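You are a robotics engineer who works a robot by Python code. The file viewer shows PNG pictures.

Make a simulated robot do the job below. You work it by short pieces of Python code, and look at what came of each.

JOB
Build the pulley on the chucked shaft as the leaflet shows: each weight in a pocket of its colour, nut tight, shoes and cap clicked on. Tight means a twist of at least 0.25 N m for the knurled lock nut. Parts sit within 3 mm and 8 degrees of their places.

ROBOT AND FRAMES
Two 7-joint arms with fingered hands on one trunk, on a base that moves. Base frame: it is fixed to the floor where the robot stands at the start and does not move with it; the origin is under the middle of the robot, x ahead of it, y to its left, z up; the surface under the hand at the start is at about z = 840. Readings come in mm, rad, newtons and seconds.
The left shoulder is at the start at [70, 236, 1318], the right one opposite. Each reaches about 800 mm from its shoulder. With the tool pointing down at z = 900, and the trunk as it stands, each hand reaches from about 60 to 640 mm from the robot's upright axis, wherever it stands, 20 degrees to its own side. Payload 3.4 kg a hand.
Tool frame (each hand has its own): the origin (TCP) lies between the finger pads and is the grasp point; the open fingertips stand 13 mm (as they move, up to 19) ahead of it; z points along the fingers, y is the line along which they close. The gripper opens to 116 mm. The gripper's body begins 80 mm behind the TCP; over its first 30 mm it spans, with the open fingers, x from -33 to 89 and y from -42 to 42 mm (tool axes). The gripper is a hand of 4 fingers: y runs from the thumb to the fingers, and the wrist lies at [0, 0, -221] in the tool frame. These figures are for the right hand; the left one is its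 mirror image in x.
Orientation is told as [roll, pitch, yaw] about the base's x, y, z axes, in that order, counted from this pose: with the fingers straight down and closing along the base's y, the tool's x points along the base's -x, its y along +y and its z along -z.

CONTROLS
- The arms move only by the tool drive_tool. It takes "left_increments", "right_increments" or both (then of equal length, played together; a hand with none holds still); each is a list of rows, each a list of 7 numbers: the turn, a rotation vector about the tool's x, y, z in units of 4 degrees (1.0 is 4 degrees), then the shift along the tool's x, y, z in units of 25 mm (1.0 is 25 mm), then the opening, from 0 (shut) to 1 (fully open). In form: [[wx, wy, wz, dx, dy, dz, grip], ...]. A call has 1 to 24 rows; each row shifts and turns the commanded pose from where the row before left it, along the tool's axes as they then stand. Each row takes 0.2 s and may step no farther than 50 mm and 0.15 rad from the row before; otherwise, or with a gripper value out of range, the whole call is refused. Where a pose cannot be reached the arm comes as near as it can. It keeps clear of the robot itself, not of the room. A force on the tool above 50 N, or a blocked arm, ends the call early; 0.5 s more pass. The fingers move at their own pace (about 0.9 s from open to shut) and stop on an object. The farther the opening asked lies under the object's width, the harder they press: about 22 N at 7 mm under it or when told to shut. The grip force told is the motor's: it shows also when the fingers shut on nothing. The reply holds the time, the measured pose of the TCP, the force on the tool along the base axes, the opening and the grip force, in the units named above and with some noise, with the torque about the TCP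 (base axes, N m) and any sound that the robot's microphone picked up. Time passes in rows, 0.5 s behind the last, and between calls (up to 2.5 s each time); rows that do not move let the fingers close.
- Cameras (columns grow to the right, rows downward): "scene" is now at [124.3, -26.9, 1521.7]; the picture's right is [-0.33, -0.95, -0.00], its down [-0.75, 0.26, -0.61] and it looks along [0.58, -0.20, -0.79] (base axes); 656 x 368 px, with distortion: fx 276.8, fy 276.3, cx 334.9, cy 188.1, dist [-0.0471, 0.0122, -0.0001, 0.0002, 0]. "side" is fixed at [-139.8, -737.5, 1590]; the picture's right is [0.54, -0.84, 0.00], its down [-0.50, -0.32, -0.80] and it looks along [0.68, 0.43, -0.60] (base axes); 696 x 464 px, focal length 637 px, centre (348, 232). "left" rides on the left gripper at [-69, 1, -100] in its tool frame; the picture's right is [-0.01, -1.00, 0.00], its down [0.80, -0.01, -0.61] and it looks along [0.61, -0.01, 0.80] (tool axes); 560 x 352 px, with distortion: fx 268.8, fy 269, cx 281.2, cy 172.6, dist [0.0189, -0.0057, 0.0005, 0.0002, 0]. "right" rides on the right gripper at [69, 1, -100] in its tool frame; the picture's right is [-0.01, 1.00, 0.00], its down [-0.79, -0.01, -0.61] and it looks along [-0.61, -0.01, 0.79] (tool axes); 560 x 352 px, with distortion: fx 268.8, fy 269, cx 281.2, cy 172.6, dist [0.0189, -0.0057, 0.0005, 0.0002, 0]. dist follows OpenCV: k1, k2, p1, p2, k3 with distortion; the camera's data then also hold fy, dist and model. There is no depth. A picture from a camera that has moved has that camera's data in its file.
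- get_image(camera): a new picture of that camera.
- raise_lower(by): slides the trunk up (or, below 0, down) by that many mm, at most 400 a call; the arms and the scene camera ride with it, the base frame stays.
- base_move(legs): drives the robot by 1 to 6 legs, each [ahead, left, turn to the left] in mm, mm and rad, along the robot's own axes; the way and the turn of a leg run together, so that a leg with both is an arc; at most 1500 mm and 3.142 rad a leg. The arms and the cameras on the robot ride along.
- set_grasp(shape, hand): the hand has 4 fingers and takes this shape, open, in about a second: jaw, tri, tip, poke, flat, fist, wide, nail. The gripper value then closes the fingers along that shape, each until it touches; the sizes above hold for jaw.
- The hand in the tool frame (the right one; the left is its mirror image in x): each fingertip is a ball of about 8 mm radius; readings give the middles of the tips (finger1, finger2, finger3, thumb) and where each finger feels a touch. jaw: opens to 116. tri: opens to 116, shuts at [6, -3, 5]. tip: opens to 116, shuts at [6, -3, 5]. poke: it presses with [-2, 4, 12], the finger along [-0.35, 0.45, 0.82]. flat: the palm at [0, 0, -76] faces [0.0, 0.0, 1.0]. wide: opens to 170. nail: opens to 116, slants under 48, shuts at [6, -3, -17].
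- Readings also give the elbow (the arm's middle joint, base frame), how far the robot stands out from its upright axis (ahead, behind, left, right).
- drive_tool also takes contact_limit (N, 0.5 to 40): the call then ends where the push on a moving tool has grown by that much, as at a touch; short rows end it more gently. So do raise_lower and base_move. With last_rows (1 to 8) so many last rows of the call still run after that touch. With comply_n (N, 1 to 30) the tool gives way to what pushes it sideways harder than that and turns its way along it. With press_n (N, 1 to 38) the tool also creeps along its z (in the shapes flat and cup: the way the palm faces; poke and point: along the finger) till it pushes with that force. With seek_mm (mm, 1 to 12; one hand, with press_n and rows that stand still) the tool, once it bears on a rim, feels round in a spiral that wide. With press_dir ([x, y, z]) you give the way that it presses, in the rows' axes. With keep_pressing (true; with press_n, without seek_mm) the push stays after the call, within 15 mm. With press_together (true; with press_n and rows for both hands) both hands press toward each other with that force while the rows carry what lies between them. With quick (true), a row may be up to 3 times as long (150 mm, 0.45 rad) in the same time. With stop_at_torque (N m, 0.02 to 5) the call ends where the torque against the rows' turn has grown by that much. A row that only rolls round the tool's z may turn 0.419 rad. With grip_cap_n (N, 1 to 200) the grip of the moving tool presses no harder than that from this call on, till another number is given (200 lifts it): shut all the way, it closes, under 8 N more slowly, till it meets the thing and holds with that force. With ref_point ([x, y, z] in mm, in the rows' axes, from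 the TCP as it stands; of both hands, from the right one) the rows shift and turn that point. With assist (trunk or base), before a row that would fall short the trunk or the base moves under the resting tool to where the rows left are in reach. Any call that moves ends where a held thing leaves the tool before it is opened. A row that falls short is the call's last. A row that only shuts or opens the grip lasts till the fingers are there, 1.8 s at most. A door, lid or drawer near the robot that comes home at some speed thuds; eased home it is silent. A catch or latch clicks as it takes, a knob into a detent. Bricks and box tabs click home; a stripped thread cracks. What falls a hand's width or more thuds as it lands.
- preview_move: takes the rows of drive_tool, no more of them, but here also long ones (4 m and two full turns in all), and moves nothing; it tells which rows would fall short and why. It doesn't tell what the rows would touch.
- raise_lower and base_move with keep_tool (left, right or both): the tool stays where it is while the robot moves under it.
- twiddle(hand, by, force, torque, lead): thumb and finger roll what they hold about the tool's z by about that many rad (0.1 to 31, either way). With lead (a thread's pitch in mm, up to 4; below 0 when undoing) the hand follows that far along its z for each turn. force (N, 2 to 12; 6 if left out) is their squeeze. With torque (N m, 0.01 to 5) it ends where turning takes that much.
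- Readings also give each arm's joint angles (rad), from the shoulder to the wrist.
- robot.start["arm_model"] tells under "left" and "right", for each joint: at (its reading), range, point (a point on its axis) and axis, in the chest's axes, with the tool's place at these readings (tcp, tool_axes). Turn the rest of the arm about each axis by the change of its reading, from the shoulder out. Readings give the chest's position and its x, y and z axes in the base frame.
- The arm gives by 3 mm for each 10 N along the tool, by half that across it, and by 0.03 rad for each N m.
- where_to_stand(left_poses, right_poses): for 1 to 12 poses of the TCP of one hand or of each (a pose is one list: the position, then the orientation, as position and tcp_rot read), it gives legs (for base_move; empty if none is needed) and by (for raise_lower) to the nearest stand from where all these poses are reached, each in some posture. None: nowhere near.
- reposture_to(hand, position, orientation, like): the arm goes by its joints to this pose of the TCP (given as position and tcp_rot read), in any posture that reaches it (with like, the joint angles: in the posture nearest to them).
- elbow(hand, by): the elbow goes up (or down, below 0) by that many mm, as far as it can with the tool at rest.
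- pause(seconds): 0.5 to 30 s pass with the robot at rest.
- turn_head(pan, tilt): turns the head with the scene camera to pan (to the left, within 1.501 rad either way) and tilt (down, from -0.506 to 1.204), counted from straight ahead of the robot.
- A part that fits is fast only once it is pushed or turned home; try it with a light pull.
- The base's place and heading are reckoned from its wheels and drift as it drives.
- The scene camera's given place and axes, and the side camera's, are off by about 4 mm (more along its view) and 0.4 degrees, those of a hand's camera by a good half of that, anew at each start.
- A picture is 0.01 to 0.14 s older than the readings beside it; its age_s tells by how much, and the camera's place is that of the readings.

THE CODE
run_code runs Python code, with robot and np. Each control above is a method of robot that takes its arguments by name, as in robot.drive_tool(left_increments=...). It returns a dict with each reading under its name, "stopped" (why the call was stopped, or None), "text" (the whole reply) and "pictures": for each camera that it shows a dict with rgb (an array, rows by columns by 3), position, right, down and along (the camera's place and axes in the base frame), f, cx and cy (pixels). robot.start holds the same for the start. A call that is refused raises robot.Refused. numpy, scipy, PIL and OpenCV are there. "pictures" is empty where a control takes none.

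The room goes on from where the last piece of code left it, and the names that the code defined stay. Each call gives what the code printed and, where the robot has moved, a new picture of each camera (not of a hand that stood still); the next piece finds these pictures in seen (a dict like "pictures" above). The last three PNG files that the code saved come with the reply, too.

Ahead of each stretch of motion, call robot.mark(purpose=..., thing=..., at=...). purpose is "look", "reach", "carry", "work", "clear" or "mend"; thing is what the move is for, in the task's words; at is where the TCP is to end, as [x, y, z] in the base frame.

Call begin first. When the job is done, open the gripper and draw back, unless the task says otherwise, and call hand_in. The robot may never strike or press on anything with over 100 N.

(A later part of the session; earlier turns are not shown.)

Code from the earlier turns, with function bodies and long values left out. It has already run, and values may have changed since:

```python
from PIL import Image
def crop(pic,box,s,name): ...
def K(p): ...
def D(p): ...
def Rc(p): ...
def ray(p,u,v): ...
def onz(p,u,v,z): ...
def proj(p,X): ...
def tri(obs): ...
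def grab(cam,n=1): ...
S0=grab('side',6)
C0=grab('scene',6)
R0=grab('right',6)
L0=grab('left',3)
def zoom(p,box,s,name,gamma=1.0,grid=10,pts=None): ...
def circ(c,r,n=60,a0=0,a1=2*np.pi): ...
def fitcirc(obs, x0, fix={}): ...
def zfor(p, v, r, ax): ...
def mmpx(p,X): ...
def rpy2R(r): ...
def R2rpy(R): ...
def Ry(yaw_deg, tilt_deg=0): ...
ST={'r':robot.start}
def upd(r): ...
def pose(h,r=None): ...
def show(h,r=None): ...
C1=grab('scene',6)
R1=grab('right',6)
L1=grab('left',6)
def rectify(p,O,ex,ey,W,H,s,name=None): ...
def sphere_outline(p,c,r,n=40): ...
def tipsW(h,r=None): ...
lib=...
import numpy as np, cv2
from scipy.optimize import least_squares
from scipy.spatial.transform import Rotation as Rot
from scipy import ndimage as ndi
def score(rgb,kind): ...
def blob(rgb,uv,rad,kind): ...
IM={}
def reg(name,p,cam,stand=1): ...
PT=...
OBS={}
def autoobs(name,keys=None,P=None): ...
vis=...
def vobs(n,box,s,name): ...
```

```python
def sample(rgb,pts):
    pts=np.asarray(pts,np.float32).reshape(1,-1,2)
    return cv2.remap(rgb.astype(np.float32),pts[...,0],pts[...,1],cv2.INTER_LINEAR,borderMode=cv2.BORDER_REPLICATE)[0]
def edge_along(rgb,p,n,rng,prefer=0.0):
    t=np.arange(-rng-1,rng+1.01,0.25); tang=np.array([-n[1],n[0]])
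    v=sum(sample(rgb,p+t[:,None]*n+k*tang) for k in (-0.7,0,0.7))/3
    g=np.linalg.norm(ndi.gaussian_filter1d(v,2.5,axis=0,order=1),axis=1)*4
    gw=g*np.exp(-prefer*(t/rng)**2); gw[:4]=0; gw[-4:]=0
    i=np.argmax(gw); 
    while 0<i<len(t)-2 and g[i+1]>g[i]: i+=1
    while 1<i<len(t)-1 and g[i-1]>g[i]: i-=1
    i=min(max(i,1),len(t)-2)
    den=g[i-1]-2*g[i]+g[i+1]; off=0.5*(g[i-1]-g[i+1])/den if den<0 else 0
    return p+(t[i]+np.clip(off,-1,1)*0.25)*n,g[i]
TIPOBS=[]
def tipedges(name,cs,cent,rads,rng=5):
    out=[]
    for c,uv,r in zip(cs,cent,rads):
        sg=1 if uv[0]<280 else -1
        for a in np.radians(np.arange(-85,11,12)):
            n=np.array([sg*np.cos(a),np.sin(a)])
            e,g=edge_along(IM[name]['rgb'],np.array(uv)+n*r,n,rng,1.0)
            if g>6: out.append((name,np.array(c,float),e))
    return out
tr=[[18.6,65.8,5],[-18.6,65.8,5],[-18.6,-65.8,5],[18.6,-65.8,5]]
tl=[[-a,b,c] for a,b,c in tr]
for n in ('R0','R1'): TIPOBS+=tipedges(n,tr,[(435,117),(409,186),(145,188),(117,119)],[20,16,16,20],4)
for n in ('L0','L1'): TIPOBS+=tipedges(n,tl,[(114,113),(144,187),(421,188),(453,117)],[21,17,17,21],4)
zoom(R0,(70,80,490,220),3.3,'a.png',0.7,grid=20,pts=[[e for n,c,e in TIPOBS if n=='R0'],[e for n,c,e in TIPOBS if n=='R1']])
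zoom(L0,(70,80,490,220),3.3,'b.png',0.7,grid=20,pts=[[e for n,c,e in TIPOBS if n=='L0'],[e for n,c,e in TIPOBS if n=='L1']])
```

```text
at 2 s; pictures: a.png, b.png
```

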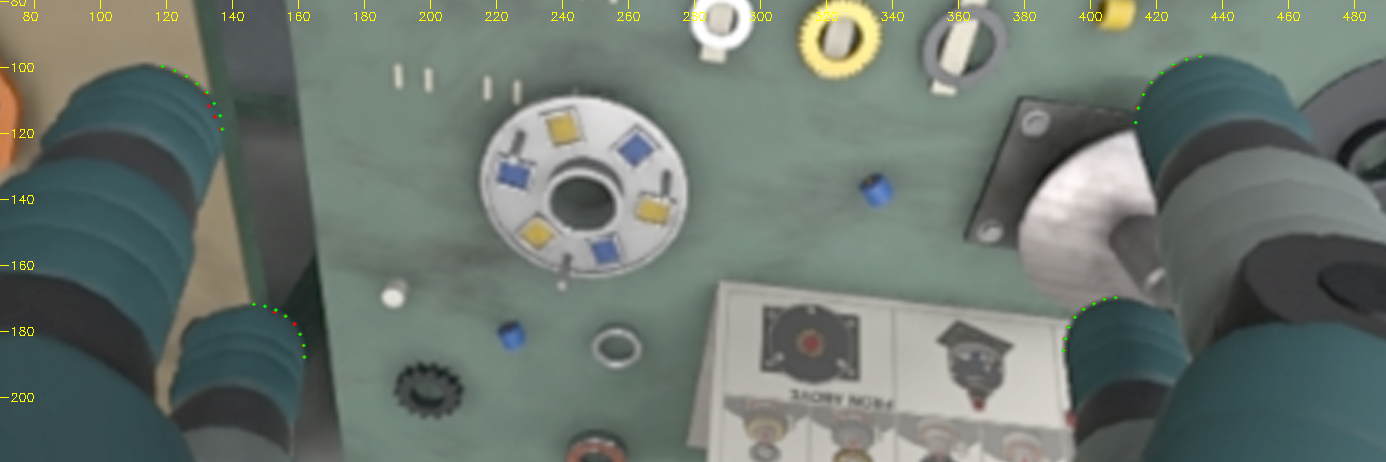

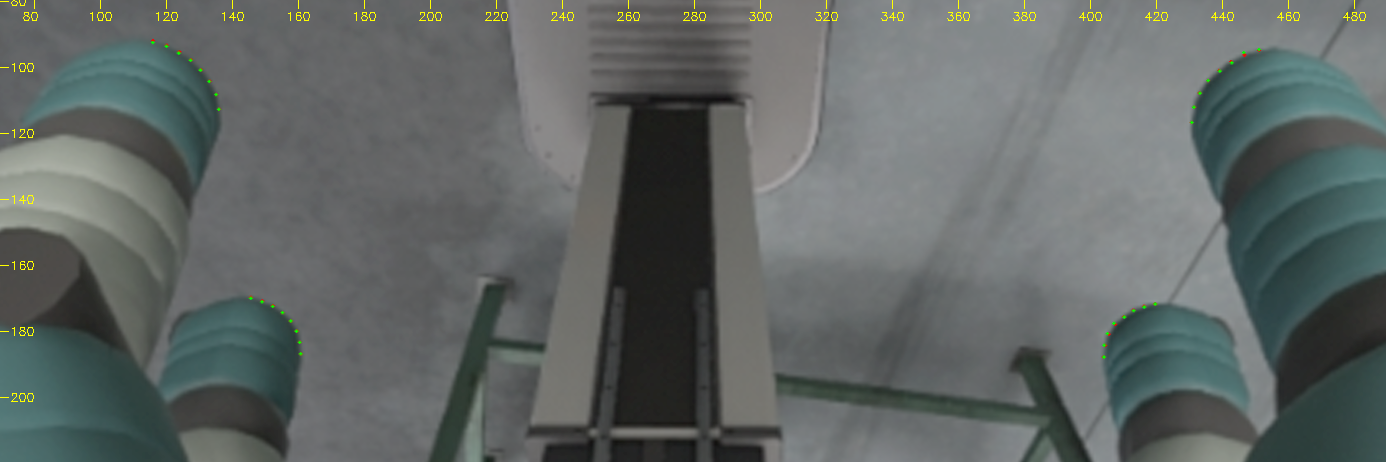

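```python
MNT={}
for h in ('left','right'):
    P_,R=pose(h,robot.start); p=robot.start['pictures'][h]
    MNT[h]=((p['position']-P_)@R,R.T@Rc(p)); print(h,np.round(MNT[h][0],2).tolist(),np.round(MNT[h][1].T,4).tolist())
MNT['left']=(np.array([-69.1,0.6,-100.]),MNT['left'][1]); MNT['right']=(np.array([69.1,0.6,-100.]),MNT['right'][1])
man={'lf_tr':{'S0':(463,120),'C0':(376.8,73.4),'R0':(280.4,288.9),'C1':(373,147.3),'R1':(361.7,195.3)},
'lf_br':{'S0':(403,281),'C0':(380.5,172),'R0':(287.8,165),'C1':(377.8,261.3),'R1':(354.7,53.3),'L1':(378.8,40.7)},
'lf_tl':{'C0':(226.3,89.2),'C1':(170.3,175)},
'lf_bl':{'C0':(248.6,191.2),'C1':(210.5,291.5),'R1':(546,80.5)},
'bp_fr':{'S0':(256,286.5),'C0':(335,229.5),'R0':(379,109),'C1':(318,356.3),'L1':(274.3,113)},
'bp_br':{'S0':(303,255.5),'C0':(328,195.5),'R0':(362,152.5),'C1':(311,299.8),'L1':(282.5,59.5),'R1':(456.3,31.3)},
'bp_bl':{'C0':(271.5,203.5),'C1':(238.7,312.3),'L1':(199,45)},
'top':{'S0':(237.8,154.5),'C0':(293.7,166.3),'C1':(254.2,308),'L1':(223,128.3)},
'spacer':{'S0':(460.6,275.8),'C0':(395,151.7),'R0':(256.4,185.4),'C1':(396.6,229.3),'R1':(310.2,86.2)},
'washer':{'S0':(335.8,354),'C0':(412.8,224.3),'R0':(288.3,85.4),'C1':(419.6,348.3),'L1':(359.5,136.8)},
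'thrust':{'S0':(263,308),'C0':(356.3,236.2),'R0':(362,93.7),'L1':(293.5,128.5)},
}
for k,d in man.items():
    PT[k]=(tri([(IM[n],*uv) for n,uv in d.items()])[0],None,0)
    for n,uv in d.items(): OBS[(n,k)]=np.array(uv,float)
CAL={c:np.zeros(7) for c in ('side','scene','left','right')}  # dt(3,cam frame), dr(3), df
ODO={0:np.zeros(3),1:np.zeros(3)}; CUR={'stand':1}
IMD={}
def corr(p,cal=None,odo=None,imd=None):
    cam=p['cam']; c=(cal or CAL)[cam]; R=Rc(p); t=np.array(p['position'],float)
    t=t+R@c[:3]; R=R@Rot.from_rotvec(c[3:6]).as_matrix()
    d=(imd if imd is not None else IMD).get(p.get('name'))
    if d is not None: t=t+d[:3]; R=Rot.from_rotvec(d[3:]).as_matrix()@R
    if cam!='side':
        o=(odo or ODO)[p['stand']]; Z=Rot.from_rotvec([0,0,o[2]]).as_matrix(); c0=np.array([555,-76,0])
        t=Z@(t-c0)+c0+[o[0],o[1],0]; R=Z@R
    q=dict(p); q.update(position=t,right=R[:,0],down=R[:,1],along=R[:,2],f=p['f']*(1+c[6]),fy=p.get('fy',p['f'])*(1+c[6])); return q
def toolcam(h,cal=None):
    p=dict(IM['R0' if h=='right' else 'L0']); t,R=MNT[h]; c=(cal or CAL)[h]
    t=t+R@c[:3]; R=R@Rot.from_rotvec(c[3:6]).as_matrix()
    p.update(position=t,right=R[:,0],down=R[:,1],along=R[:,2],f=p['f']*(1+c[6]),fy=p['fy']*(1+c[6])); return p
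def fproj(p,X):
    Xc=(np.atleast_2d(X)-p['position'])@np.array([p['right'],p['down'],p['along']]).T
    x,y=Xc[:,0]/Xc[:,2],Xc[:,1]/Xc[:,2]; k1,k2,p1,p2,k3=D(p); r2=x*x+y*y; g=1+k1*r2+k2*r2*r2
    return np.c_[(x*g+2*p1*x*y+p2*(r2+2*x*x))*p['f']+p['cx'],(y*g+p1*(r2+2*y*y)+2*p2*x*y)*p.get('fy',p['f'])+p['cy']]
def rays(p,uv):
    x=cv2.undistortPoints(np.array(uv,float).reshape(-1,1,2),K(p),D(p))[:,0]
    d=np.c_[x,np.ones(len(x))]@np.array([p['right'],p['down'],p['along']]); return d/np.linalg.norm(d,axis=1)[:,None]
RV={'r':7.8}
def bundle(fsig=0.004,verbose=True):
    cams=list(CAL); ims=sorted({n for n,k in OBS}); pts=[k for k in PT if sum(kk==k for n,kk in OBS)>=2]
    stands=[s for s in ODO if s!=CUR['stand']]
    x0=np.r_[np.concatenate([CAL[c] for c in cams]),np.concatenate([ODO[s] for s in stands]),np.concatenate([IMD.get(n,np.zeros(6)) for n in ims]),np.concatenate([np.array(PT[k][0],float) for k in pts]),RV['r']]
    byim={n:[k for k in pts if (n,k) in OBS] for n in ims}
    def unp(x):
        i=0;cal={c:x[7*j:7*j+7] for j,c in enumerate(cams)};i=7*len(cams)
        odo={CUR['stand']:ODO[CUR['stand']]}
        for s in stands: odo[s]=x[i:i+3];i+=3
        imd={}
        for n in ims: imd[n]=x[i:i+6];i+=6
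        X={}
        for k in pts: X[k]=x[i:i+3];i+=3
        return cal,odo,imd,X,x[i]
    tipg={h:[(c,e) for n,c,e in TIPOBS if IM[n]['cam']==h] for h in ('left','right')}
    def res(x,det=False):
        cal,odo,imd,X,rv=unp(x); r=[]; dd={}
        for n in ims:
            if not byim[n]: continue
            q=corr(IM[n],cal,odo,imd); XX=np.array([X[k] for k in byim[n]])
            e=fproj(q,XX)-np.array([OBS[(n,k)] for k in byim[n]]); dd[n]=dict(zip(byim[n],e))
            dep=(XX-q['position'])@q['along']
            sg=np.hypot(0.3,0.25*q['f']/dep)[:,None]
            r.append((e/sg).ravel())
        for h,g in tipg.items():
            q=toolcam(h,cal); d=rays(q,[e for c,e in g]); cc=np.array([c for c,e in g])-q['position']
            e=np.linalg.norm(np.cross(d,cc),axis=1)-rv; dd['tip'+h]=e; r.append(e/0.5)
        for c in cams:
            s=np.array([4,4,10,.007,.007,.007,fsig]) if c in('side','scene') else np.array([2.5,2.5,6,.004,.004,.004,fsig])
            r.append(cal[c]/s)
        for s in stands: r.append(odo[s]/[6,6,.01])
        for n in ims: r.append(imd[n]/(np.array([.3,.3,.3,.001,.001,.001])*(0.01 if IM[n]['cam']=='side' else 1)))
        r.append([(rv-7.8)/0.5])
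        return dd if det else np.concatenate(r)
    s=least_squares(res,x0,loss='soft_l1',f_scale=1.5,x_scale='jac',max_nfev=25)
    cal,odo,imd,X,rv=unp(s.x); CAL.update(cal);ODO.update(odo);IMD.update(imd);RV['r']=rv
    for k in pts: PT[k]=(X[k],)+tuple(PT[k][1:])
    dd=res(s.x,True)
    if verbose:
        for c in cams: print(c,np.round(CAL[c][:3],2).tolist(),np.round(np.degrees(CAL[c][3:6]),2).tolist(),round(CAL[c][6],4))
        print('odo',{s:np.round(v,4).tolist() for s,v in ODO.items()},'rv',rv,'tip rms',[dd['tip'+h].std().round(2) for h in('left','right')])
        for n in ims:
            if n in dd:
                e=np.array(list(dd[n].values())); print(n,'rms %.2f'%np.sqrt((e**2).mean()),np.round(IMD[n][:3],1),np.round(IMD[n][3:]*1000,1),{k:np.round(v,1).tolist() for k,v in dd[n].items() if np.abs(v).max()>1.0})
    return dd
dd=bundle()
for k in PT: print(k,np.round(PT[k][0],1))
```

```text
left [-69.2, -0.14, -100.34] [[-0.0096, -1.0, -0.0013], [0.7957, -0.0068, -0.6057], [0.6057, -0.0069, 0.7957]]
right [68.3, 0.4, -99.03] [[-0.0094, 1.0, -0.0013], [-0.7953, -0.0083, -0.6061], [-0.6061, -0.0047, 0.7954]]
side [2.03, -0.19, -3.11] [0.05, -0.08, -0.29] -0.001
scene [0.7, 3.29, 6.67] [0.46, 0.03, 0.06] -0.0068
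left [-1.5, -0.43, 9.67] [0.08, 0.14, 0.1] -0.0015
right [1.96, -0.54, 2.53] [-0.0, 0.2, -0.01] -0.0009
odo {0: [0.8793, 0.2095, 0.0037], 1: [0.0, 0.0, 0.0]} rv 7.724135466736399 tip rms [np.float64(0.09), np.float64(0.15)]
C0 rms 0.21 [-0.1  0.1  0.1] [ 0.1  0.3 -0.1] {}
C1 rms 0.15 [ 0.1 -0.1 -0.1] [-0.1 -0.4  0.1] {}
L1 rms 0.14 [ 0. -0.  0.] [-0.4 -0.2 -0.2] {}
R0 rms 0.15 [ 0.1 -0.1  0.1] [-0.4 -1.  -0.1] {}
R1 rms 0.20 [-0.2  0.1 -0.1] [0.7 1.1 0.4] {}
S0 rms 0.29 [ 0. -0.  0.] [-0. -0.  0.] {'lf_br': [-1.6, -0.1]}
blue1 [ 552.4 -243.2  852.2]
blue2 [ 688.2 -528.6  854. ]
yel1 [ 422.6 -105.9  851.2]
yel2 [829.7  93.6 848. ]
shoeR [ 645.8 -617.5  850.8]
shoeL [644.4  78.1 852.3]
shoeB [ 905.5 -336.8  848.9]
ygear [ 437.3 -281.9  852. ]
st0 [ 409.1 -428.3  843.4]
st1 [ 405.9 -448.5  843.5]
st2 [ 399.6 -487.6  843.6]
st3 [ 396.6 -507.6  843.1]
st4 [ 390.3 -546.8  844.1]
st5 [ 387.3 -566.7  843.8]
st6 [ 477.2 -498.8  842. ]
st7 [ 474.7 -519.8  843.8]
st8 [ 469. -559.  844.]
st9 [ 466.6 -579.1  843.6]
lf_tr [ 785.8 -379.3 1105.9]
lf_br [ 637.7 -358.3  846.3]
lf_tl [ 844.5   34.9 1105.8]
lf_bl [696.2  56.6 846.6]
bp_fr [ 483.2 -151.3  847.5]
bp_br [ 600.6 -169.   846.6]
bp_bl [626.1  -2.9 847.4]
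top [ 554.1  -76.9 1057.1]
spacer [ 702.2 -443.5  851.7]
washer [ 425.1 -359.2  852.1]
thrust [ 445.2 -198.1  850.4]
at 2 s; pictures: none, as the robot has not moved
```

```python
robot.mark(purpose='reach',thing='bush',at=[686,-163,1333])
r=upd(robot.set_grasp(shape='tip',hand='left'))
print(r['text'])
c=grab('scene',2);l=grab('left',2)
zoom(c,(150,0,360,150),6,'c.png',0.8,pts=[sphere_outline(corr(dict(c,cam='scene',stand=1)),x,8) for x in tipsW('left')])
```

```text
clock: 3.3
left_position: [691.3, -164.7, 1331.4]
left_tcp_rot: [0.003, 0.002, 0.004]
left_wrist_force: [0.1, 0.9, -0.6]
left_moment: [-0.02, 0.02, -0.03]
left_width: 115.7
left_grasp_force: 0.1
left_shape: tip
left_fingertips: [[-19.2, 65.8, 4.9], [18.4, 65.5, 5.0], [19.3, -66.2, 4.8], [-18.2, -65.6, 4.9]]
left_joint angles: [2.103, 0.124, -1.471, 1.326, -1.082, 1.84, -0.274]
left_elbow: [586.4, 108.5, 1460.8]
right_position: [569.2, -511.2, 1324.0]
right_tcp_rot: [0.001, 0.003, 0.003]
right_wrist_force: [-0.8, -0.1, 0.0]
right_moment: [-0.01, 0.03, -0.02]
right_width: 115.9
right_grasp_force: 0.0
right_shape: jaw
right_fingertips: [[18.6, 65.6, 5.0], [-18.0, 66.3, 4.8], [-18.3, -65.9, 5.2], [18.7, -66.1, 5.4]]
right_joint angles: [0.597, 2.149, -0.065, 2.072, -0.846, 1.808, 1.962]
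right_elbow: [289.6, -599.8, 1455.5]
trunk travel left (down, up): [-825.0, 115.0]
robot x, y, heading: [279.0, -138.8, -0.003]
stands out: [507.0, 263.0, 303.0, 543.0]
chest position: [281.8, -137.9, 1317.9]
chest axes: [[1.0, 0.0011, -0.0021], [-0.0011, 1.0, 0.0017], [0.0021, -0.0017, 1.0]]
head pan, tilt: [-0.332, 0.911]
at 3 s; pictures: scene, right, left, side, c.png
```

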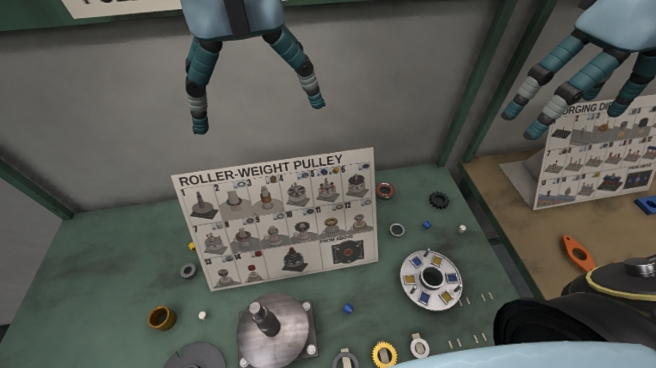

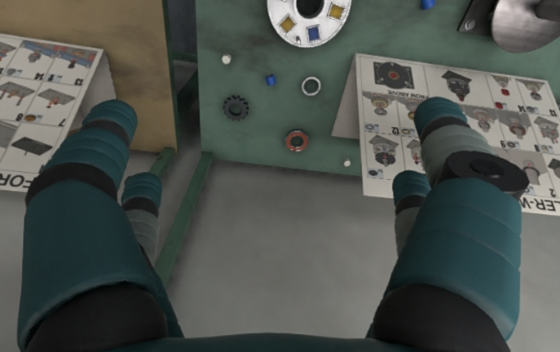

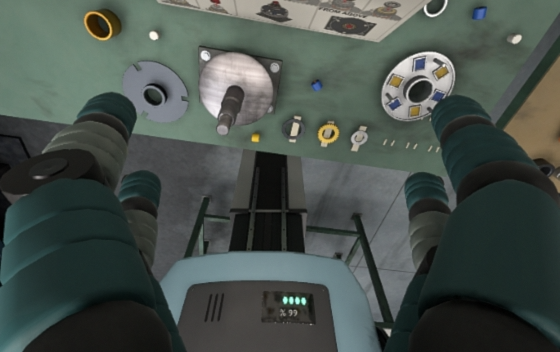

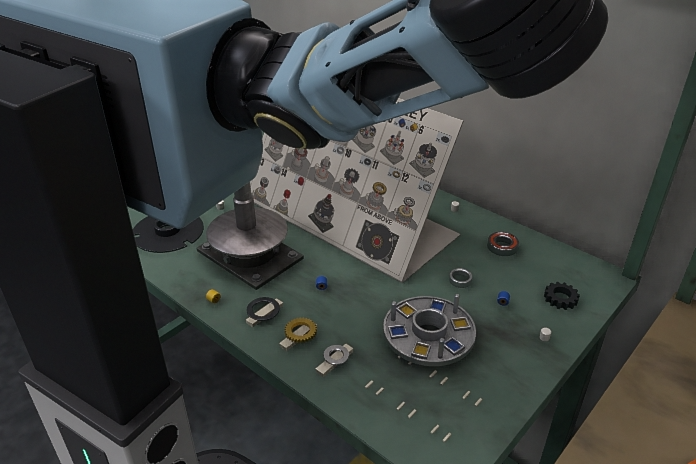

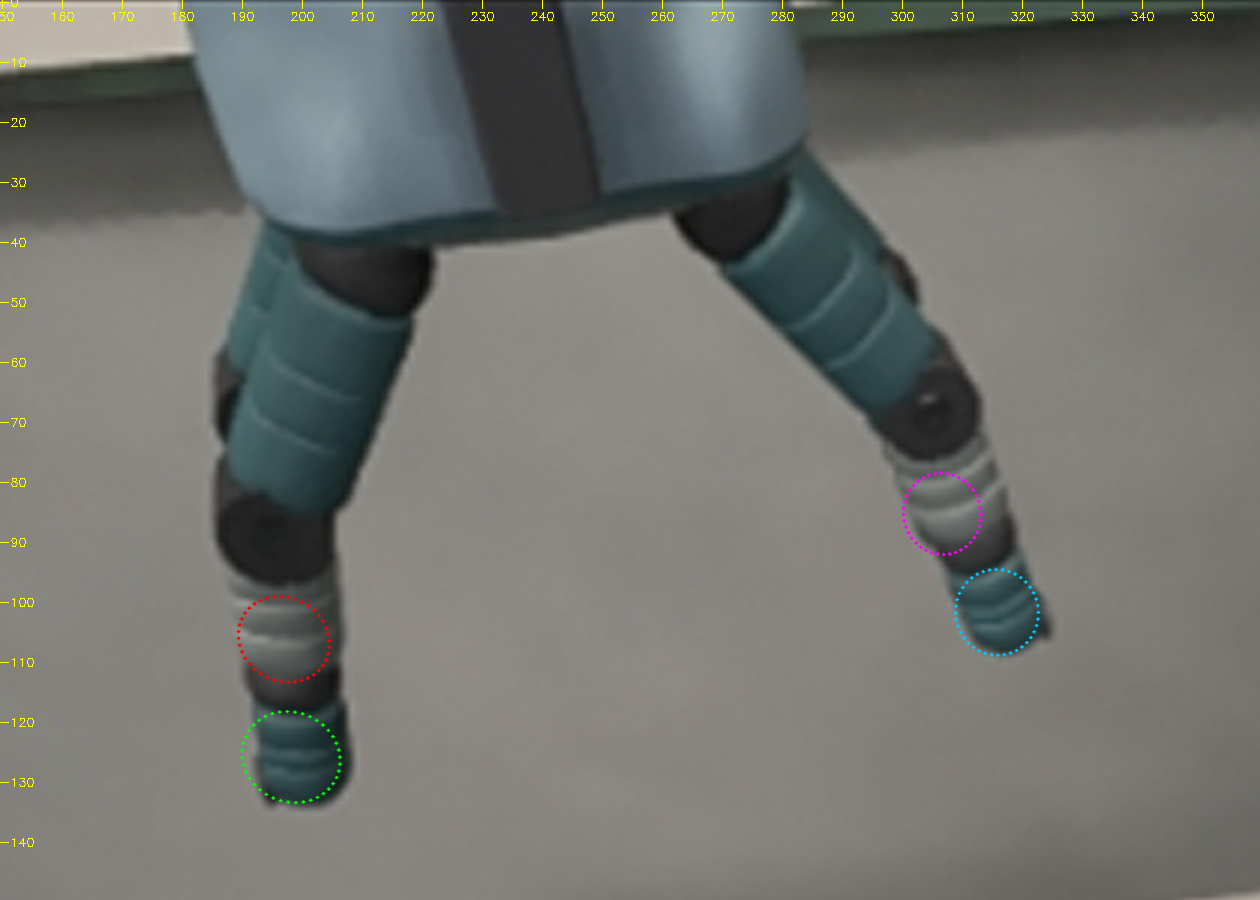

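```python
from scipy.spatial.transform import Slerp
GRIP={'left':1.0,'right':1.0}
def plan(h,wps,v=40,w=0.13,n=None,blend=25,start=None):
    """wps: list of (pos,R,grip[,v]); returns list of poses (pos,R,grip), one per row"""
    p0,R0_=start or pose(h); ps=[p0];Rs=[R0_];gs=[GRIP[h]];ss=[0.]
    for wp in wps:
        p=ps[-1] if wp[0] is None else np.array(wp[0],float); R=Rs[-1] if wp[1] is None else wp[1]; g=gs[-1] if wp[2] is None else wp[2]
        vv=wp[3] if len(wp)>3 else v
        c=max(np.linalg.norm(p-ps[-1])/vv,Rot.from_matrix(Rs[-1].T@R).magnitude()/w,1e-3)
        ps.append(p);Rs.append(R);gs.append(g);ss.append(ss[-1]+c)
    ss=np.array(ss);S_=ss[-1];ps=np.array(ps)
    sl=Slerp(ss,Rot.from_matrix(Rs))
    lin=lambda s:np.array([np.interp(s,ss,ps[:,i]) for i in range(3)])
    def at(s):
        for i in range(1,len(ss)-1):
            la,lb=np.linalg.norm(ps[i]-ps[i-1]),np.linalg.norm(ps[i+1]-ps[i])
            if la<1e-6 or lb<1e-6: continue
            a=(ss[i]-ss[i-1])*min(0.45,blend/la); b=(ss[i+1]-ss[i])*min(0.45,blend/lb)
            if ss[i]-a<s<ss[i]+b:
                t=(s-ss[i]+a)/(a+b); return (1-t)**2*lin(ss[i]-a)+2*t*(1-t)*ps[i]+t*t*lin(ss[i]+b)
        return lin(s)
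    N=n or max(int(np.ceil(S_+(1.2 if S_>1.5 else 0))),1)
    wt=np.ones(N)
    if N>=4: wt[0]=0.5;wt[-1]=0.35;wt[-2]=0.8
    s=np.clip(np.cumsum(wt)/wt.sum()*S_,0,S_)
    return [(at(x),sl([x]).as_matrix()[0],float(np.interp(min(x+1.0,S_),ss,gs))) for x in s]
def rows_of(h,poses,start=None):
    p,R=start or pose(h); rows=[]
    for q,Q,g in poses:
        rv=Rot.from_matrix(R.T@Q).as_rotvec(); d=R.T@(q-p)
        rows.append([*(np.degrees(rv)/4),*(d/25),float(np.clip(g,0,1))]); p,R=q,Q
    return [[float(round(x,5)) for x in r] for r in rows]
def go(left=None,right=None,v=40,w=0.13,blend=25,preview=False,quiet=False,**kw):
    W={h:x for h,x in(('left',left),('right',right)) if x}
    N=max(len(plan(h,x,v,w,blend=blend)) for h,x in W.items())
    PL={h:plan(h,x,v,w,n=N,blend=blend) for h,x in W.items()}
    RW={h:rows_of(h,PL[h]) for h in W}
    if preview:
        if N>24: RW={h:rows_of(h,plan(h,x,v,w,n=24,blend=blend)) for h,x in W.items()}
        r=robot.preview_move(**{h+'_increments':RW[h] for h in W}); print(N,'rows;',r['text']); return r
    chunks=[(0,N)] if N<=24 else [(0,N//2),(N//2,N)]
    for a,b in chunks:
        r=upd(robot.drive_tool(**{h+'_increments':RW[h][a:b] for h in W},**kw))
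        if r['stopped']: break
    for h in W:
        GRIP[h]=RW[h][b-1][6]
        if not quiet:
            show(h); p,R=pose(h); print('   err',p-PL[h][-1][0],np.round(np.degrees(Rot.from_matrix(R@PL[h][-1][1].T).as_rotvec()),2).tolist(),'tips',r[h+'_fingertips'],'q',r[h+'_joint angles'])
    ex=[l for l in r['text'].split('\n') if not l.startswith(('left_','right_','clock','trunk travel','robot x','stands out','chest','head pan'))]
    if ex: print(ex)
    return r
def snap(cam,name,n=2):
    return reg(name,grab(cam,n),cam,CUR['stand'])
# arm model
AM=robot.start['arm_model']
def fk(h,q,chest=None):
    m=AM[h];T=np.eye(4);pts=[]
    for i in range(7):
        a=np.array(m['axis'][i]);a=a/np.linalg.norm(a);c=np.array(m['point'][i])
        pts.append(T[:3,:3]@c+T[:3,3])
        Q=Rot.from_rotvec(a*(q[i]-m['at'][i])).as_matrix();M=np.eye(4);M[:3,:3]=Q;M[:3,3]=c-Q@c;T=T@M
    cp=np.array(ST['r']['chest position']) if chest is None else np.array(chest,float)
    return cp+T[:3,:3]@np.array(m['tcp'])+T[:3,3],T[:3,:3]@np.array(m['tool_axes']).T,cp+np.array(pts)
for h in('left','right'):
    p,R,pts=fk(h,ST['r'][h+'_joint angles']); print(p-pose(h)[0],np.degrees(Rot.from_matrix(R@pose(h)[1].T).as_rotvec()))
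Rl=Ry(90,-35); print(Rl[:,2]*100, Rl@np.array([-69,0,-100]))
Rr=Ry(90,35); print(Rr[:,2]*100, Rr@np.array([69,0,-100]))
Rr=Ry(90,-35); print(Rr[:,2]*100, Rr@np.array([69,0,-100]))
```

```text
[-3.9 -1.   1.6] [-0.3 -0.2 -0.2]
[-2.6  0.3  1.9] [-0.1 -0.3 -0.1]
[  0.   57.4 -81.9] [ -0.   -0.8 121.5]
[ -0.  -57.4 -81.9] [  0.    0.8 121.5]
[  0.   57.4 -81.9] [  -0.  -113.9   42.3]
at 3 s; pictures: none, as the robot has not moved
```

```python
def circ3(c,r,a,nrm=None):
    X=np.c_[r*np.cos(a),r*np.sin(a),0*a]
    if nrm is not None: X=Rot.from_rotvec([nrm[0],nrm[1],0]).apply(X)
    return np.array(c,float)+X
def fitmodel(pics,par,circles,free,rngs=(3,2,1.5),n=48,gmin=4,mask=None,verbose=True,prior=None):
    """circles: list of (z expr, r expr, side); centre par x,y ; optional tilt tx,ty about z0"""
    par=dict(par); ev=lambda e,P:(eval(e,{},P) if isinstance(e,str) else e)
    def pts(P,c,a):
        z=ev(c[0],P); r=ev(c[1],P); X=np.c_[r*np.cos(a),r*np.sin(a),0*a+z]
        if 'tx' in P:
            z0=ev(circles[0][0],P); X[:,2]-=z0; X=Rot.from_rotvec(np.radians([P['tx'],P['ty'],0])).apply(X); X[:,2]+=z0
        return X+[P['x'],P['y'],0]
    p0=dict(par)
    for rng in rngs:
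        E=[]
        for ip,q in enumerate(pics):
            az=np.arctan2(q['position'][1]-par['y'],q['position'][0]-par['x'])
            for c in circles:
                if len(c)>3 and ip not in c[3]: continue
                side=c[2]
                if side=='all': a=np.linspace(0,2*np.pi,n,endpoint=False)
                elif side=='near': a=az+np.linspace(-1.35,1.35,n//2)
                elif side=='far': a=az+np.pi+np.linspace(-1.35,1.35,n//2)
                else: a=np.concatenate([az+np.radians(np.arange(s0,s1+.1,360/n)) for s0,s1 in side])
                uv=fproj(q,pts(par,c,a)); t=fproj(q,pts(par,c,a+0.01))-uv; t/=np.linalg.norm(t,axis=1)[:,None]; nn=np.c_[t[:,1],-t[:,0]]
                H,W=q['rgb'].shape[:2]; keep=[];es=[]
                for i in range(len(a)):
                    if not(3<uv[i,0]<W-4 and 3<uv[i,1]<H-4): continue
                    if mask and mask(ip,uv[i]): continue
                    e,g=edge_along(q['rgb'],uv[i],nn[i],rng,1.0)
                    if g>gmin and np.linalg.norm(e-uv[i])<=rng+.3: keep.append(i);es.append(e)
                if keep: E.append((ip,c,a[keep],nn[keep],np.array(es)))
        def res(v):
            P=dict(par);P.update(zip(free,v))
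            r=[((fproj(pics[ip],pts(P,c,a))-e)*nn).sum(1) for ip,c,a,nn,e in E]
            if prior: r.append(np.array([(P[k]-p0[k])/s*0.5 for k,s in prior.items()]))
            return np.concatenate(r)
        s=least_squares(res,[par[k] for k in free],loss='cauchy',f_scale=0.4); par.update(zip(free,s.x))
    if verbose: print({k:round(float(v),2) for k,v in par.items()},'n',len(s.fun),'mad %.2f'%np.median(abs(s.fun)))
    par['_draw']=[[np.vstack([fproj(q,pts(par,c,np.linspace(0,2*np.pi,50))) for c in circles]),np.vstack([e for ip,c,a,nn,e in E if ip==i] or [np.zeros((1,2))])] for i,q in enumerate(pics)]
    return par
def drawfit(pics,par,name,size=450,gamma=0.8,which=(0,1),margin=6):
    ims=[]
    for q,d in zip(pics,par['_draw']):
        c=(d[0].max(0)+d[0].min(0))/2; hw=int((d[0].max(0)-d[0].min(0)).max()/2+margin)
        x0,y0=int(c[0]-hw),int(c[1]-hw)
        o=zoom(q,(x0,y0,x0+2*hw,y0+2*hw),size/(2*hw),None,gamma,grid=10 if hw<50 else 20,pts=[d[i] for i in which]); ims.append(cv2.resize(o,(size,size)))
    Image.fromarray(np.hstack(ims)).save(name)
cp=lambda *ns:[corr(IM[n]) for n in ns]
ps=cp('L1','C1','S0')
bush=fitmodel(ps,dict(x=659,y=159,zt=876,zb=841,ro=21,ri=17.5),[('zt','ro','far'),('zt','ri','all'),('zb','ro',[(-60,60)])],['x','y','zt','zb','ro','ri']); drawfit(ps,bush,'a.png')
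ps=cp('L1','R0','S0')
thr=fitmodel(ps,dict(x=445.2,y=-198.1,zt=850.4,ro=27,ri=18),[('zt','ro','all'),('zt','ri','all')],['x','y','zt','ro','ri'],rngs=(2,1.5,1)); drawfit(ps,thr,'b.png')
ps=cp('C1','R0','S0')
shv=fitmodel(ps,dict(x=547,y=-456,zt=875,zr=864,rr=72,ro=26,ri=21.5),[('zt','ri','near'),('zt','ro',[(-60,60)]),('zr','rr','far'),('zr','rr',[(-70,70)],[0,1])],['x','y','zt','zr','rr','ro','ri'],rngs=(2,1.5,1)); drawfit(ps,shv,'c.png')
```

```text
{'x': 662.53, 'y': 162.7, 'zt': 876.44, 'zb': 832.58, 'ro': 19.01, 'ri': 18.49} n 267 mad 0.31
{'x': 445.87, 'y': -196.46, 'zt': 849.91, 'ro': 27.87, 'ri': 18.55} n 284 mad 0.22
{'x': 549.27, 'y': -457.04, 'zt': 875.83, 'zr': 860.17, 'rr': 74.68, 'ro': 28.64, 'ri': 23.7} n 233 mad 0.11
at 3 s; pictures: a.png, b.png, c.png
```

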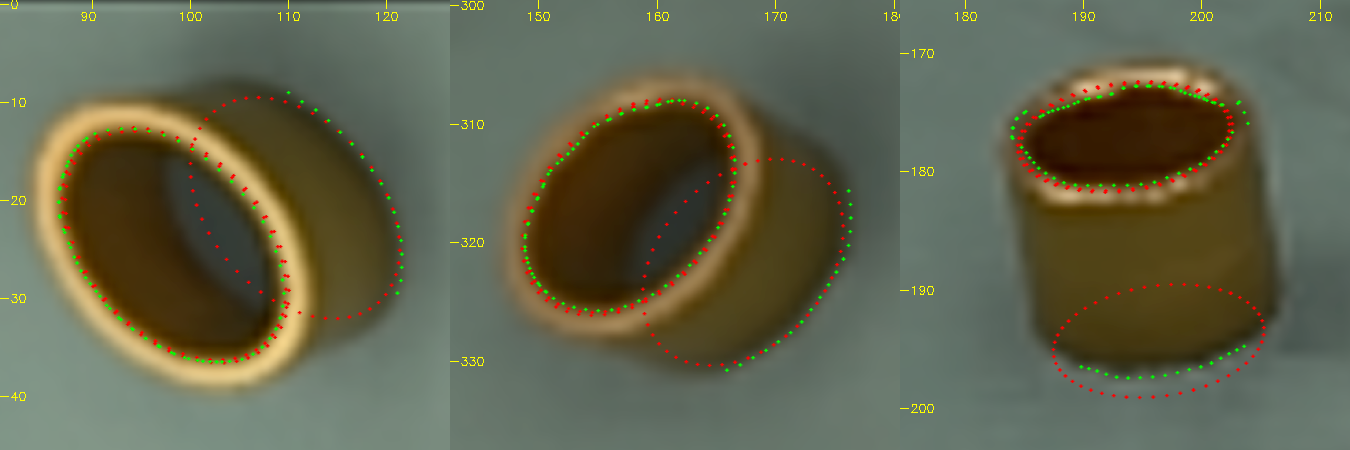

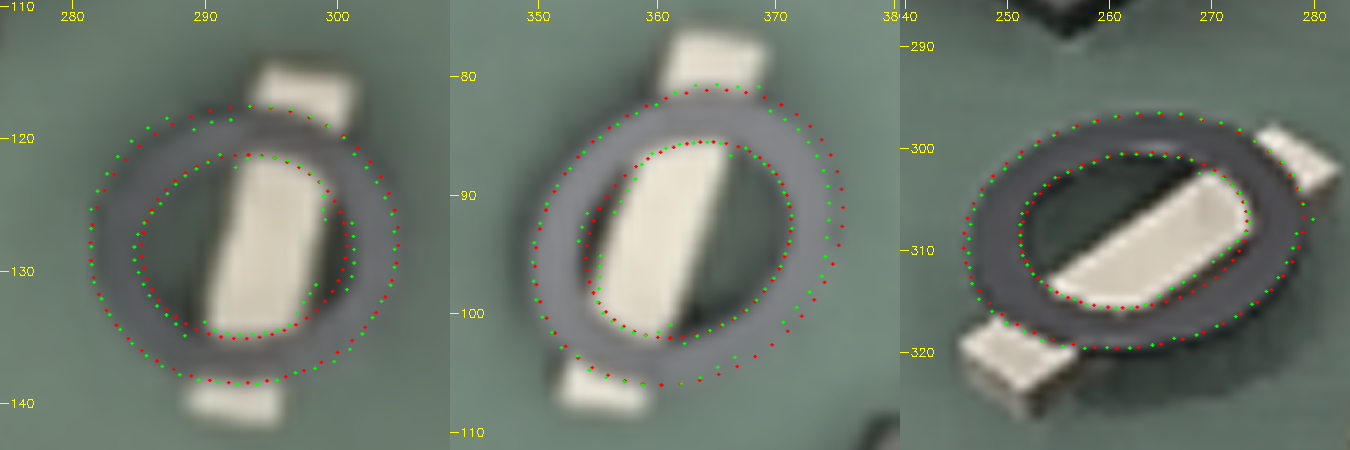

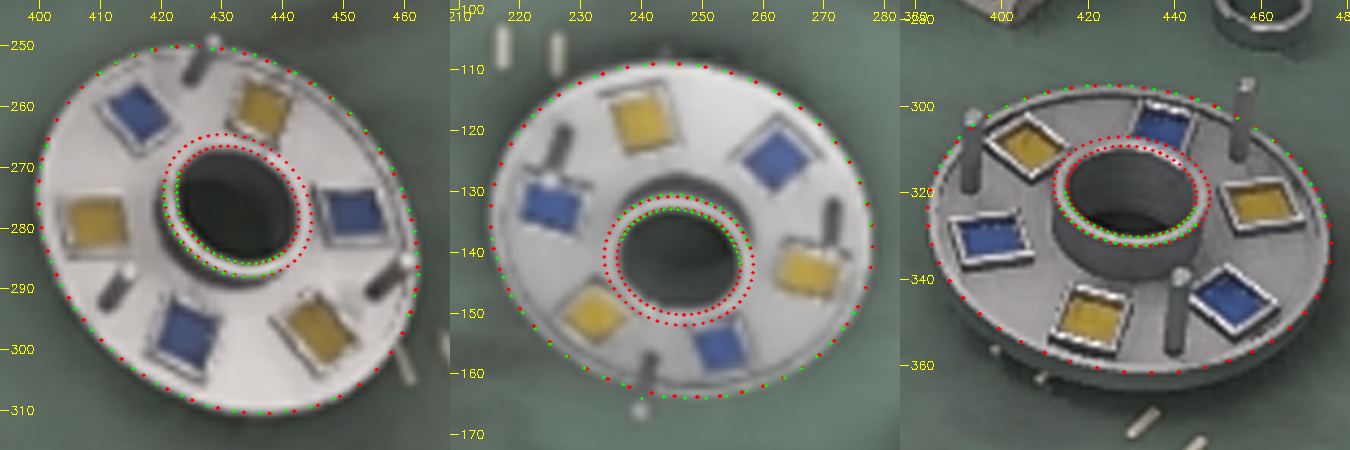

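```python
RLb=Ry(90,35)
wl=[([650,90,1150],Ry(55,20),0.8),([662,190,960],RLb,0.56)]
go(left=wl,preview=True)
```

```text
15 rows; every row is in reach
left fingertips at the last pose, as now bent (base frame): [[594.0, 202.0, 945.0], [593.0, 171.0, 966.0], [725.0, 171.0, 967.0], [726.0, 202.0, 945.0]]
at 3 s; pictures: scene, side
```

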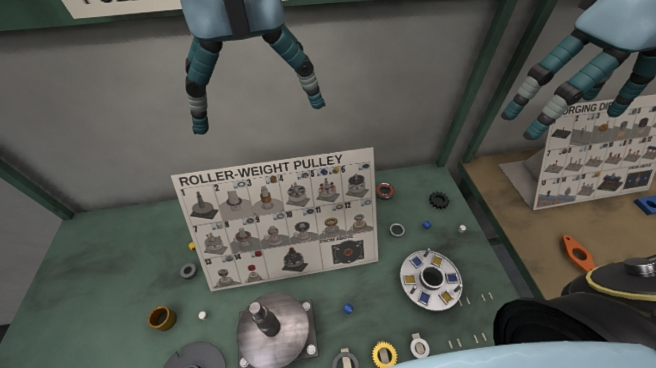

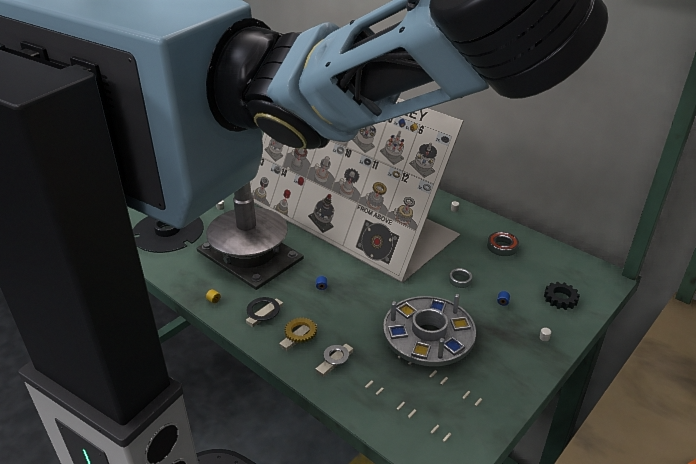

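```python
robot.mark(purpose='reach',thing='bush',at=[662,190,960])
r=go(left=wl)
L2=snap('left','L2',4); C2=snap('scene','C2',3)
zoom(L2,(0,0,560,352),2.5,'a.png',0.8,grid=50,pts=[sphere_outline(corr(L2),x,7.7) for x in tipsW('left')])
print(r['text'])
```

```text
left t 6.8 p [659.7, 191.3, 959.2] rpy [0.0, 35.12, 90.01] F [0.3, 0.5, -0.1] M [0.02, -0.01, 0.0] w 66.2 g 0.1 stop None
   err [-2.3  1.3 -0.8] [-0.12, -0.0, 0.01] tips [[-19.2, 41.2, 5.2], [18.9, 40.4, 5.2], [19.2, -41.7, 4.3], [-18.9, -41.3, 4.4]] q [1.433, 1.457, -1.983, 1.737, -0.958, 0.962, -0.098]
["left joints allow a turn about the tool's z of: [2.793, -3.142]"]
clock: 6.8
left_position: [659.7, 191.3, 959.2]
left_tcp_rot: [0.0, 0.613, 1.571]
left_wrist_force: [0.3, 0.5, -0.1]
left_moment: [0.02, -0.01, 0.0]
left_width: 66.2
left_grasp_force: 0.1
left_shape: tip
left_fingertips: [[-19.2, 41.2, 5.2], [18.9, 40.4, 5.2], [19.2, -41.7, 4.3], [-18.9, -41.3, 4.4]]
left_joint angles: [1.433, 1.457, -1.983, 1.737, -0.958, 0.962, -0.098]
left_elbow: [404.6, 371.4, 1296.8]
right_position: [568.3, -508.7, 1325.1]
right_tcp_rot: [0.001, 0.003, 0.003]
right_wrist_force: [0.5, 0.2, -0.3]
right_moment: [-0.01, 0.02, -0.02]
right_width: 115.9
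right_grasp_force: 0.0
right_shape: jaw
right_fingertips: [[18.6, 65.6, 5.0], [-18.0, 66.3, 4.8], [-18.3, -65.9, 5.2], [18.7, -66.1, 5.4]]
right_joint angles: [0.595, 2.149, -0.066, 2.07, -0.846, 1.808, 1.962]
right_elbow: [289.6, -599.8, 1455.5]
left joints allow a turn about the tool's z of: [2.793, -3.142]
trunk travel left (down, up): [-825.0, 115.0]
robot x, y, heading: [279.0, -138.8, -0.003]
stands out: [449.0, 263.0, 563.0, 541.0]
chest position: [281.1, -135.1, 1318.5]
chest axes: [[1.0, 0.0011, -0.0012], [-0.0011, 1.0, -0.0001], [0.0012, 0.0001, 1.0]]
head pan, tilt: [-0.332, 0.911]
at 7 s; pictures: scene, left, side, a.png
```

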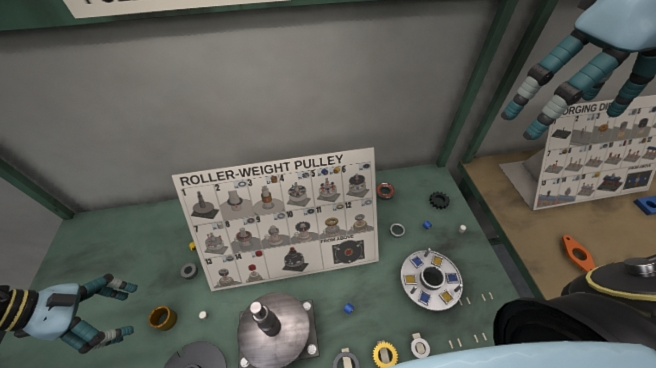

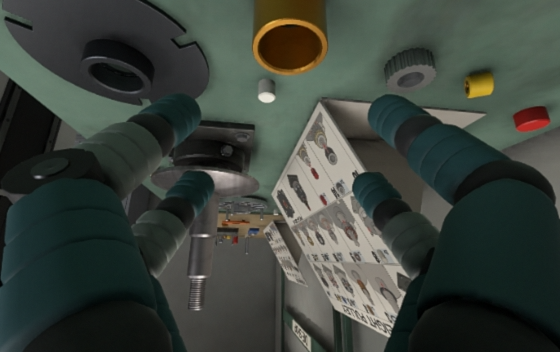

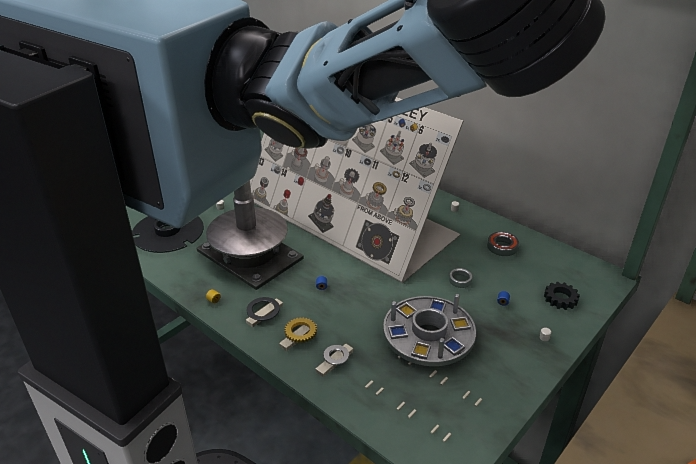

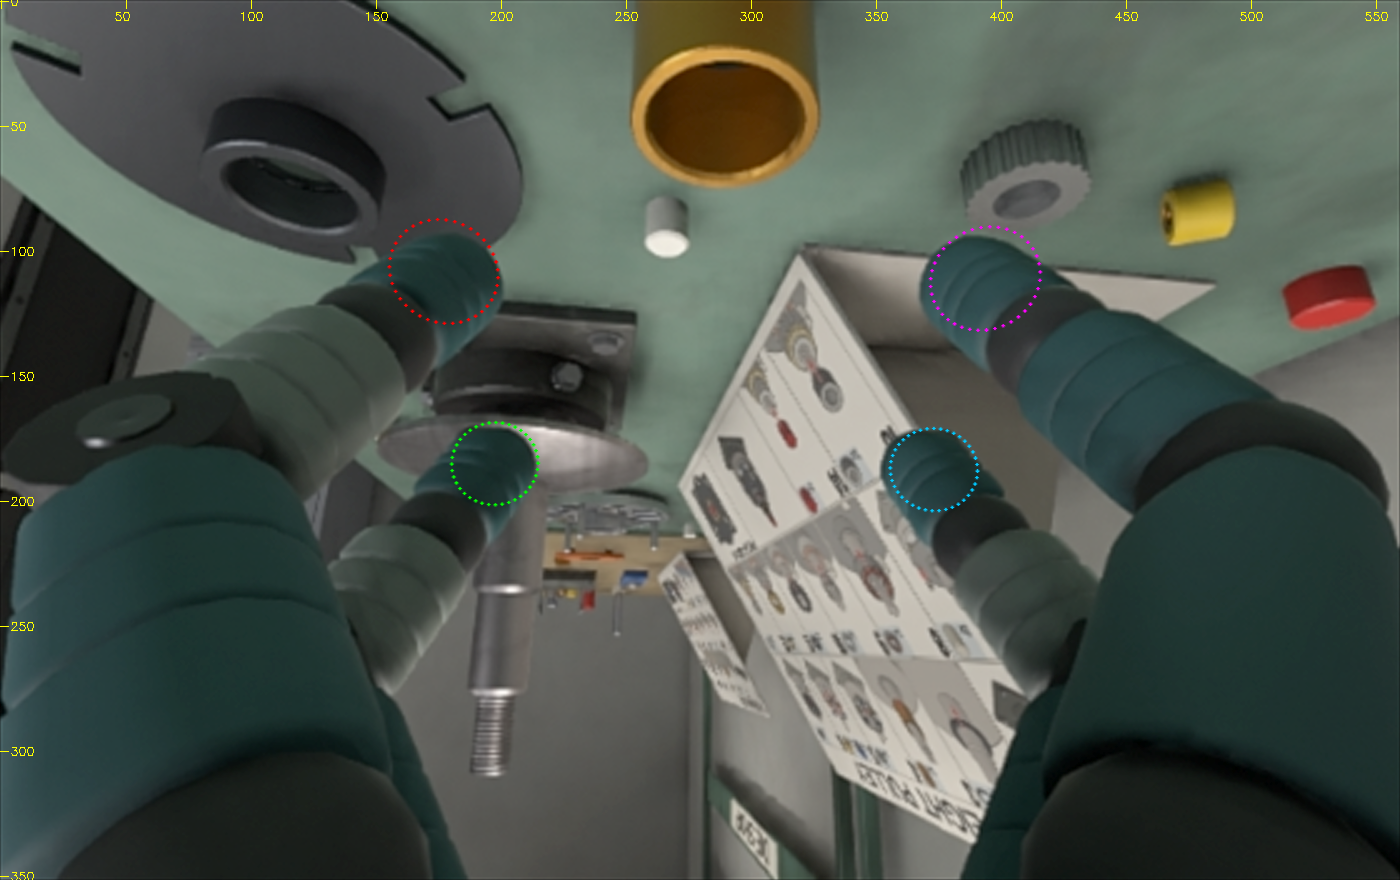

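```python
for i in range(4):
    q=robot.get_image(camera='left'); p=q['pictures']['left']; print(p['position'],np.round(p['along'],4).tolist(),p['age_s'])
print('reply',r['pictures']['left']['position'],np.round(r['pictures']['left']['along'],4).tolist())
P_,R=pose('left'); print((r['pictures']['left']['position']-P_)@R)
tc=toolcam('left'); tc['rgb']=L2['rgb']
zoom(tc,(120,70,450,220),4,'a.png',0.7,grid=20,pts=[sphere_outline(tc,x,7.7) for x in ST['r']['left_fingertips']])
zoom(L2,(140,100,290,320),5,'b.png',0.8,grid=10)
zoom(L2,(360,30,560,160),6,'c.png',0.8,grid=10)
```

```text
[ 658.9  304.3 1001.7] [0.0053, -0.9537, -0.3008] 0.118
[ 658.9  304.3 1001.7] [0.0053, -0.9537, -0.3008] 0.118
[ 658.9  304.3 1001.7] [0.0053, -0.9537, -0.3008] 0.118
[ 658.9  304.3 1001.7] [0.0053, -0.9537, -0.3008] 0.118
Traceback (most recent call last):
  File "code18", line 4, in <module>
    print('reply',r['pictures']['left']['position'],np.round(r['pictures']['left']['along'],4).tolist())
                  ~~~~~~~~~~~~~^^^^^^^^
KeyError: 'left'
at 7 s; pictures: none, as the robot has not moved
```

```python
print(r['pictures'].keys(), {k:v['position'] for k,v in seen.items()})
P_,R=pose('left'); print((L2['position']-P_)@R, np.round((R.T@Rc(L2)).T,4).tolist())
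tc=toolcam('left'); tc['rgb']=L2['rgb']
zoom(tc,(120,70,450,220),4,'a.png',0.7,grid=20,pts=[sphere_outline(tc,x,7.7) for x in ST['r']['left_fingertips']])
zoom(L2,(140,100,290,320),5,'b.png',0.8,grid=10)
zoom(L2,(360,30,560,160),6,'c.png',0.8,grid=10)
```

```text
dict_keys([]) {'scene': array([ 402.3, -158.7, 1522. ]), 'right': array([ 500.8, -508.4, 1425.5]), 'left': array([ 658.9,  304.3, 1001.7]), 'side': array([-139.8, -737.5, 1590. ])}
[-68.    0.8 -99.8] [[-0.0076, -1.0, -0.0006], [0.7947, -0.0057, -0.607], [0.607, -0.0051, 0.7947]]
at 7 s; pictures: a.png, b.png, c.png
```

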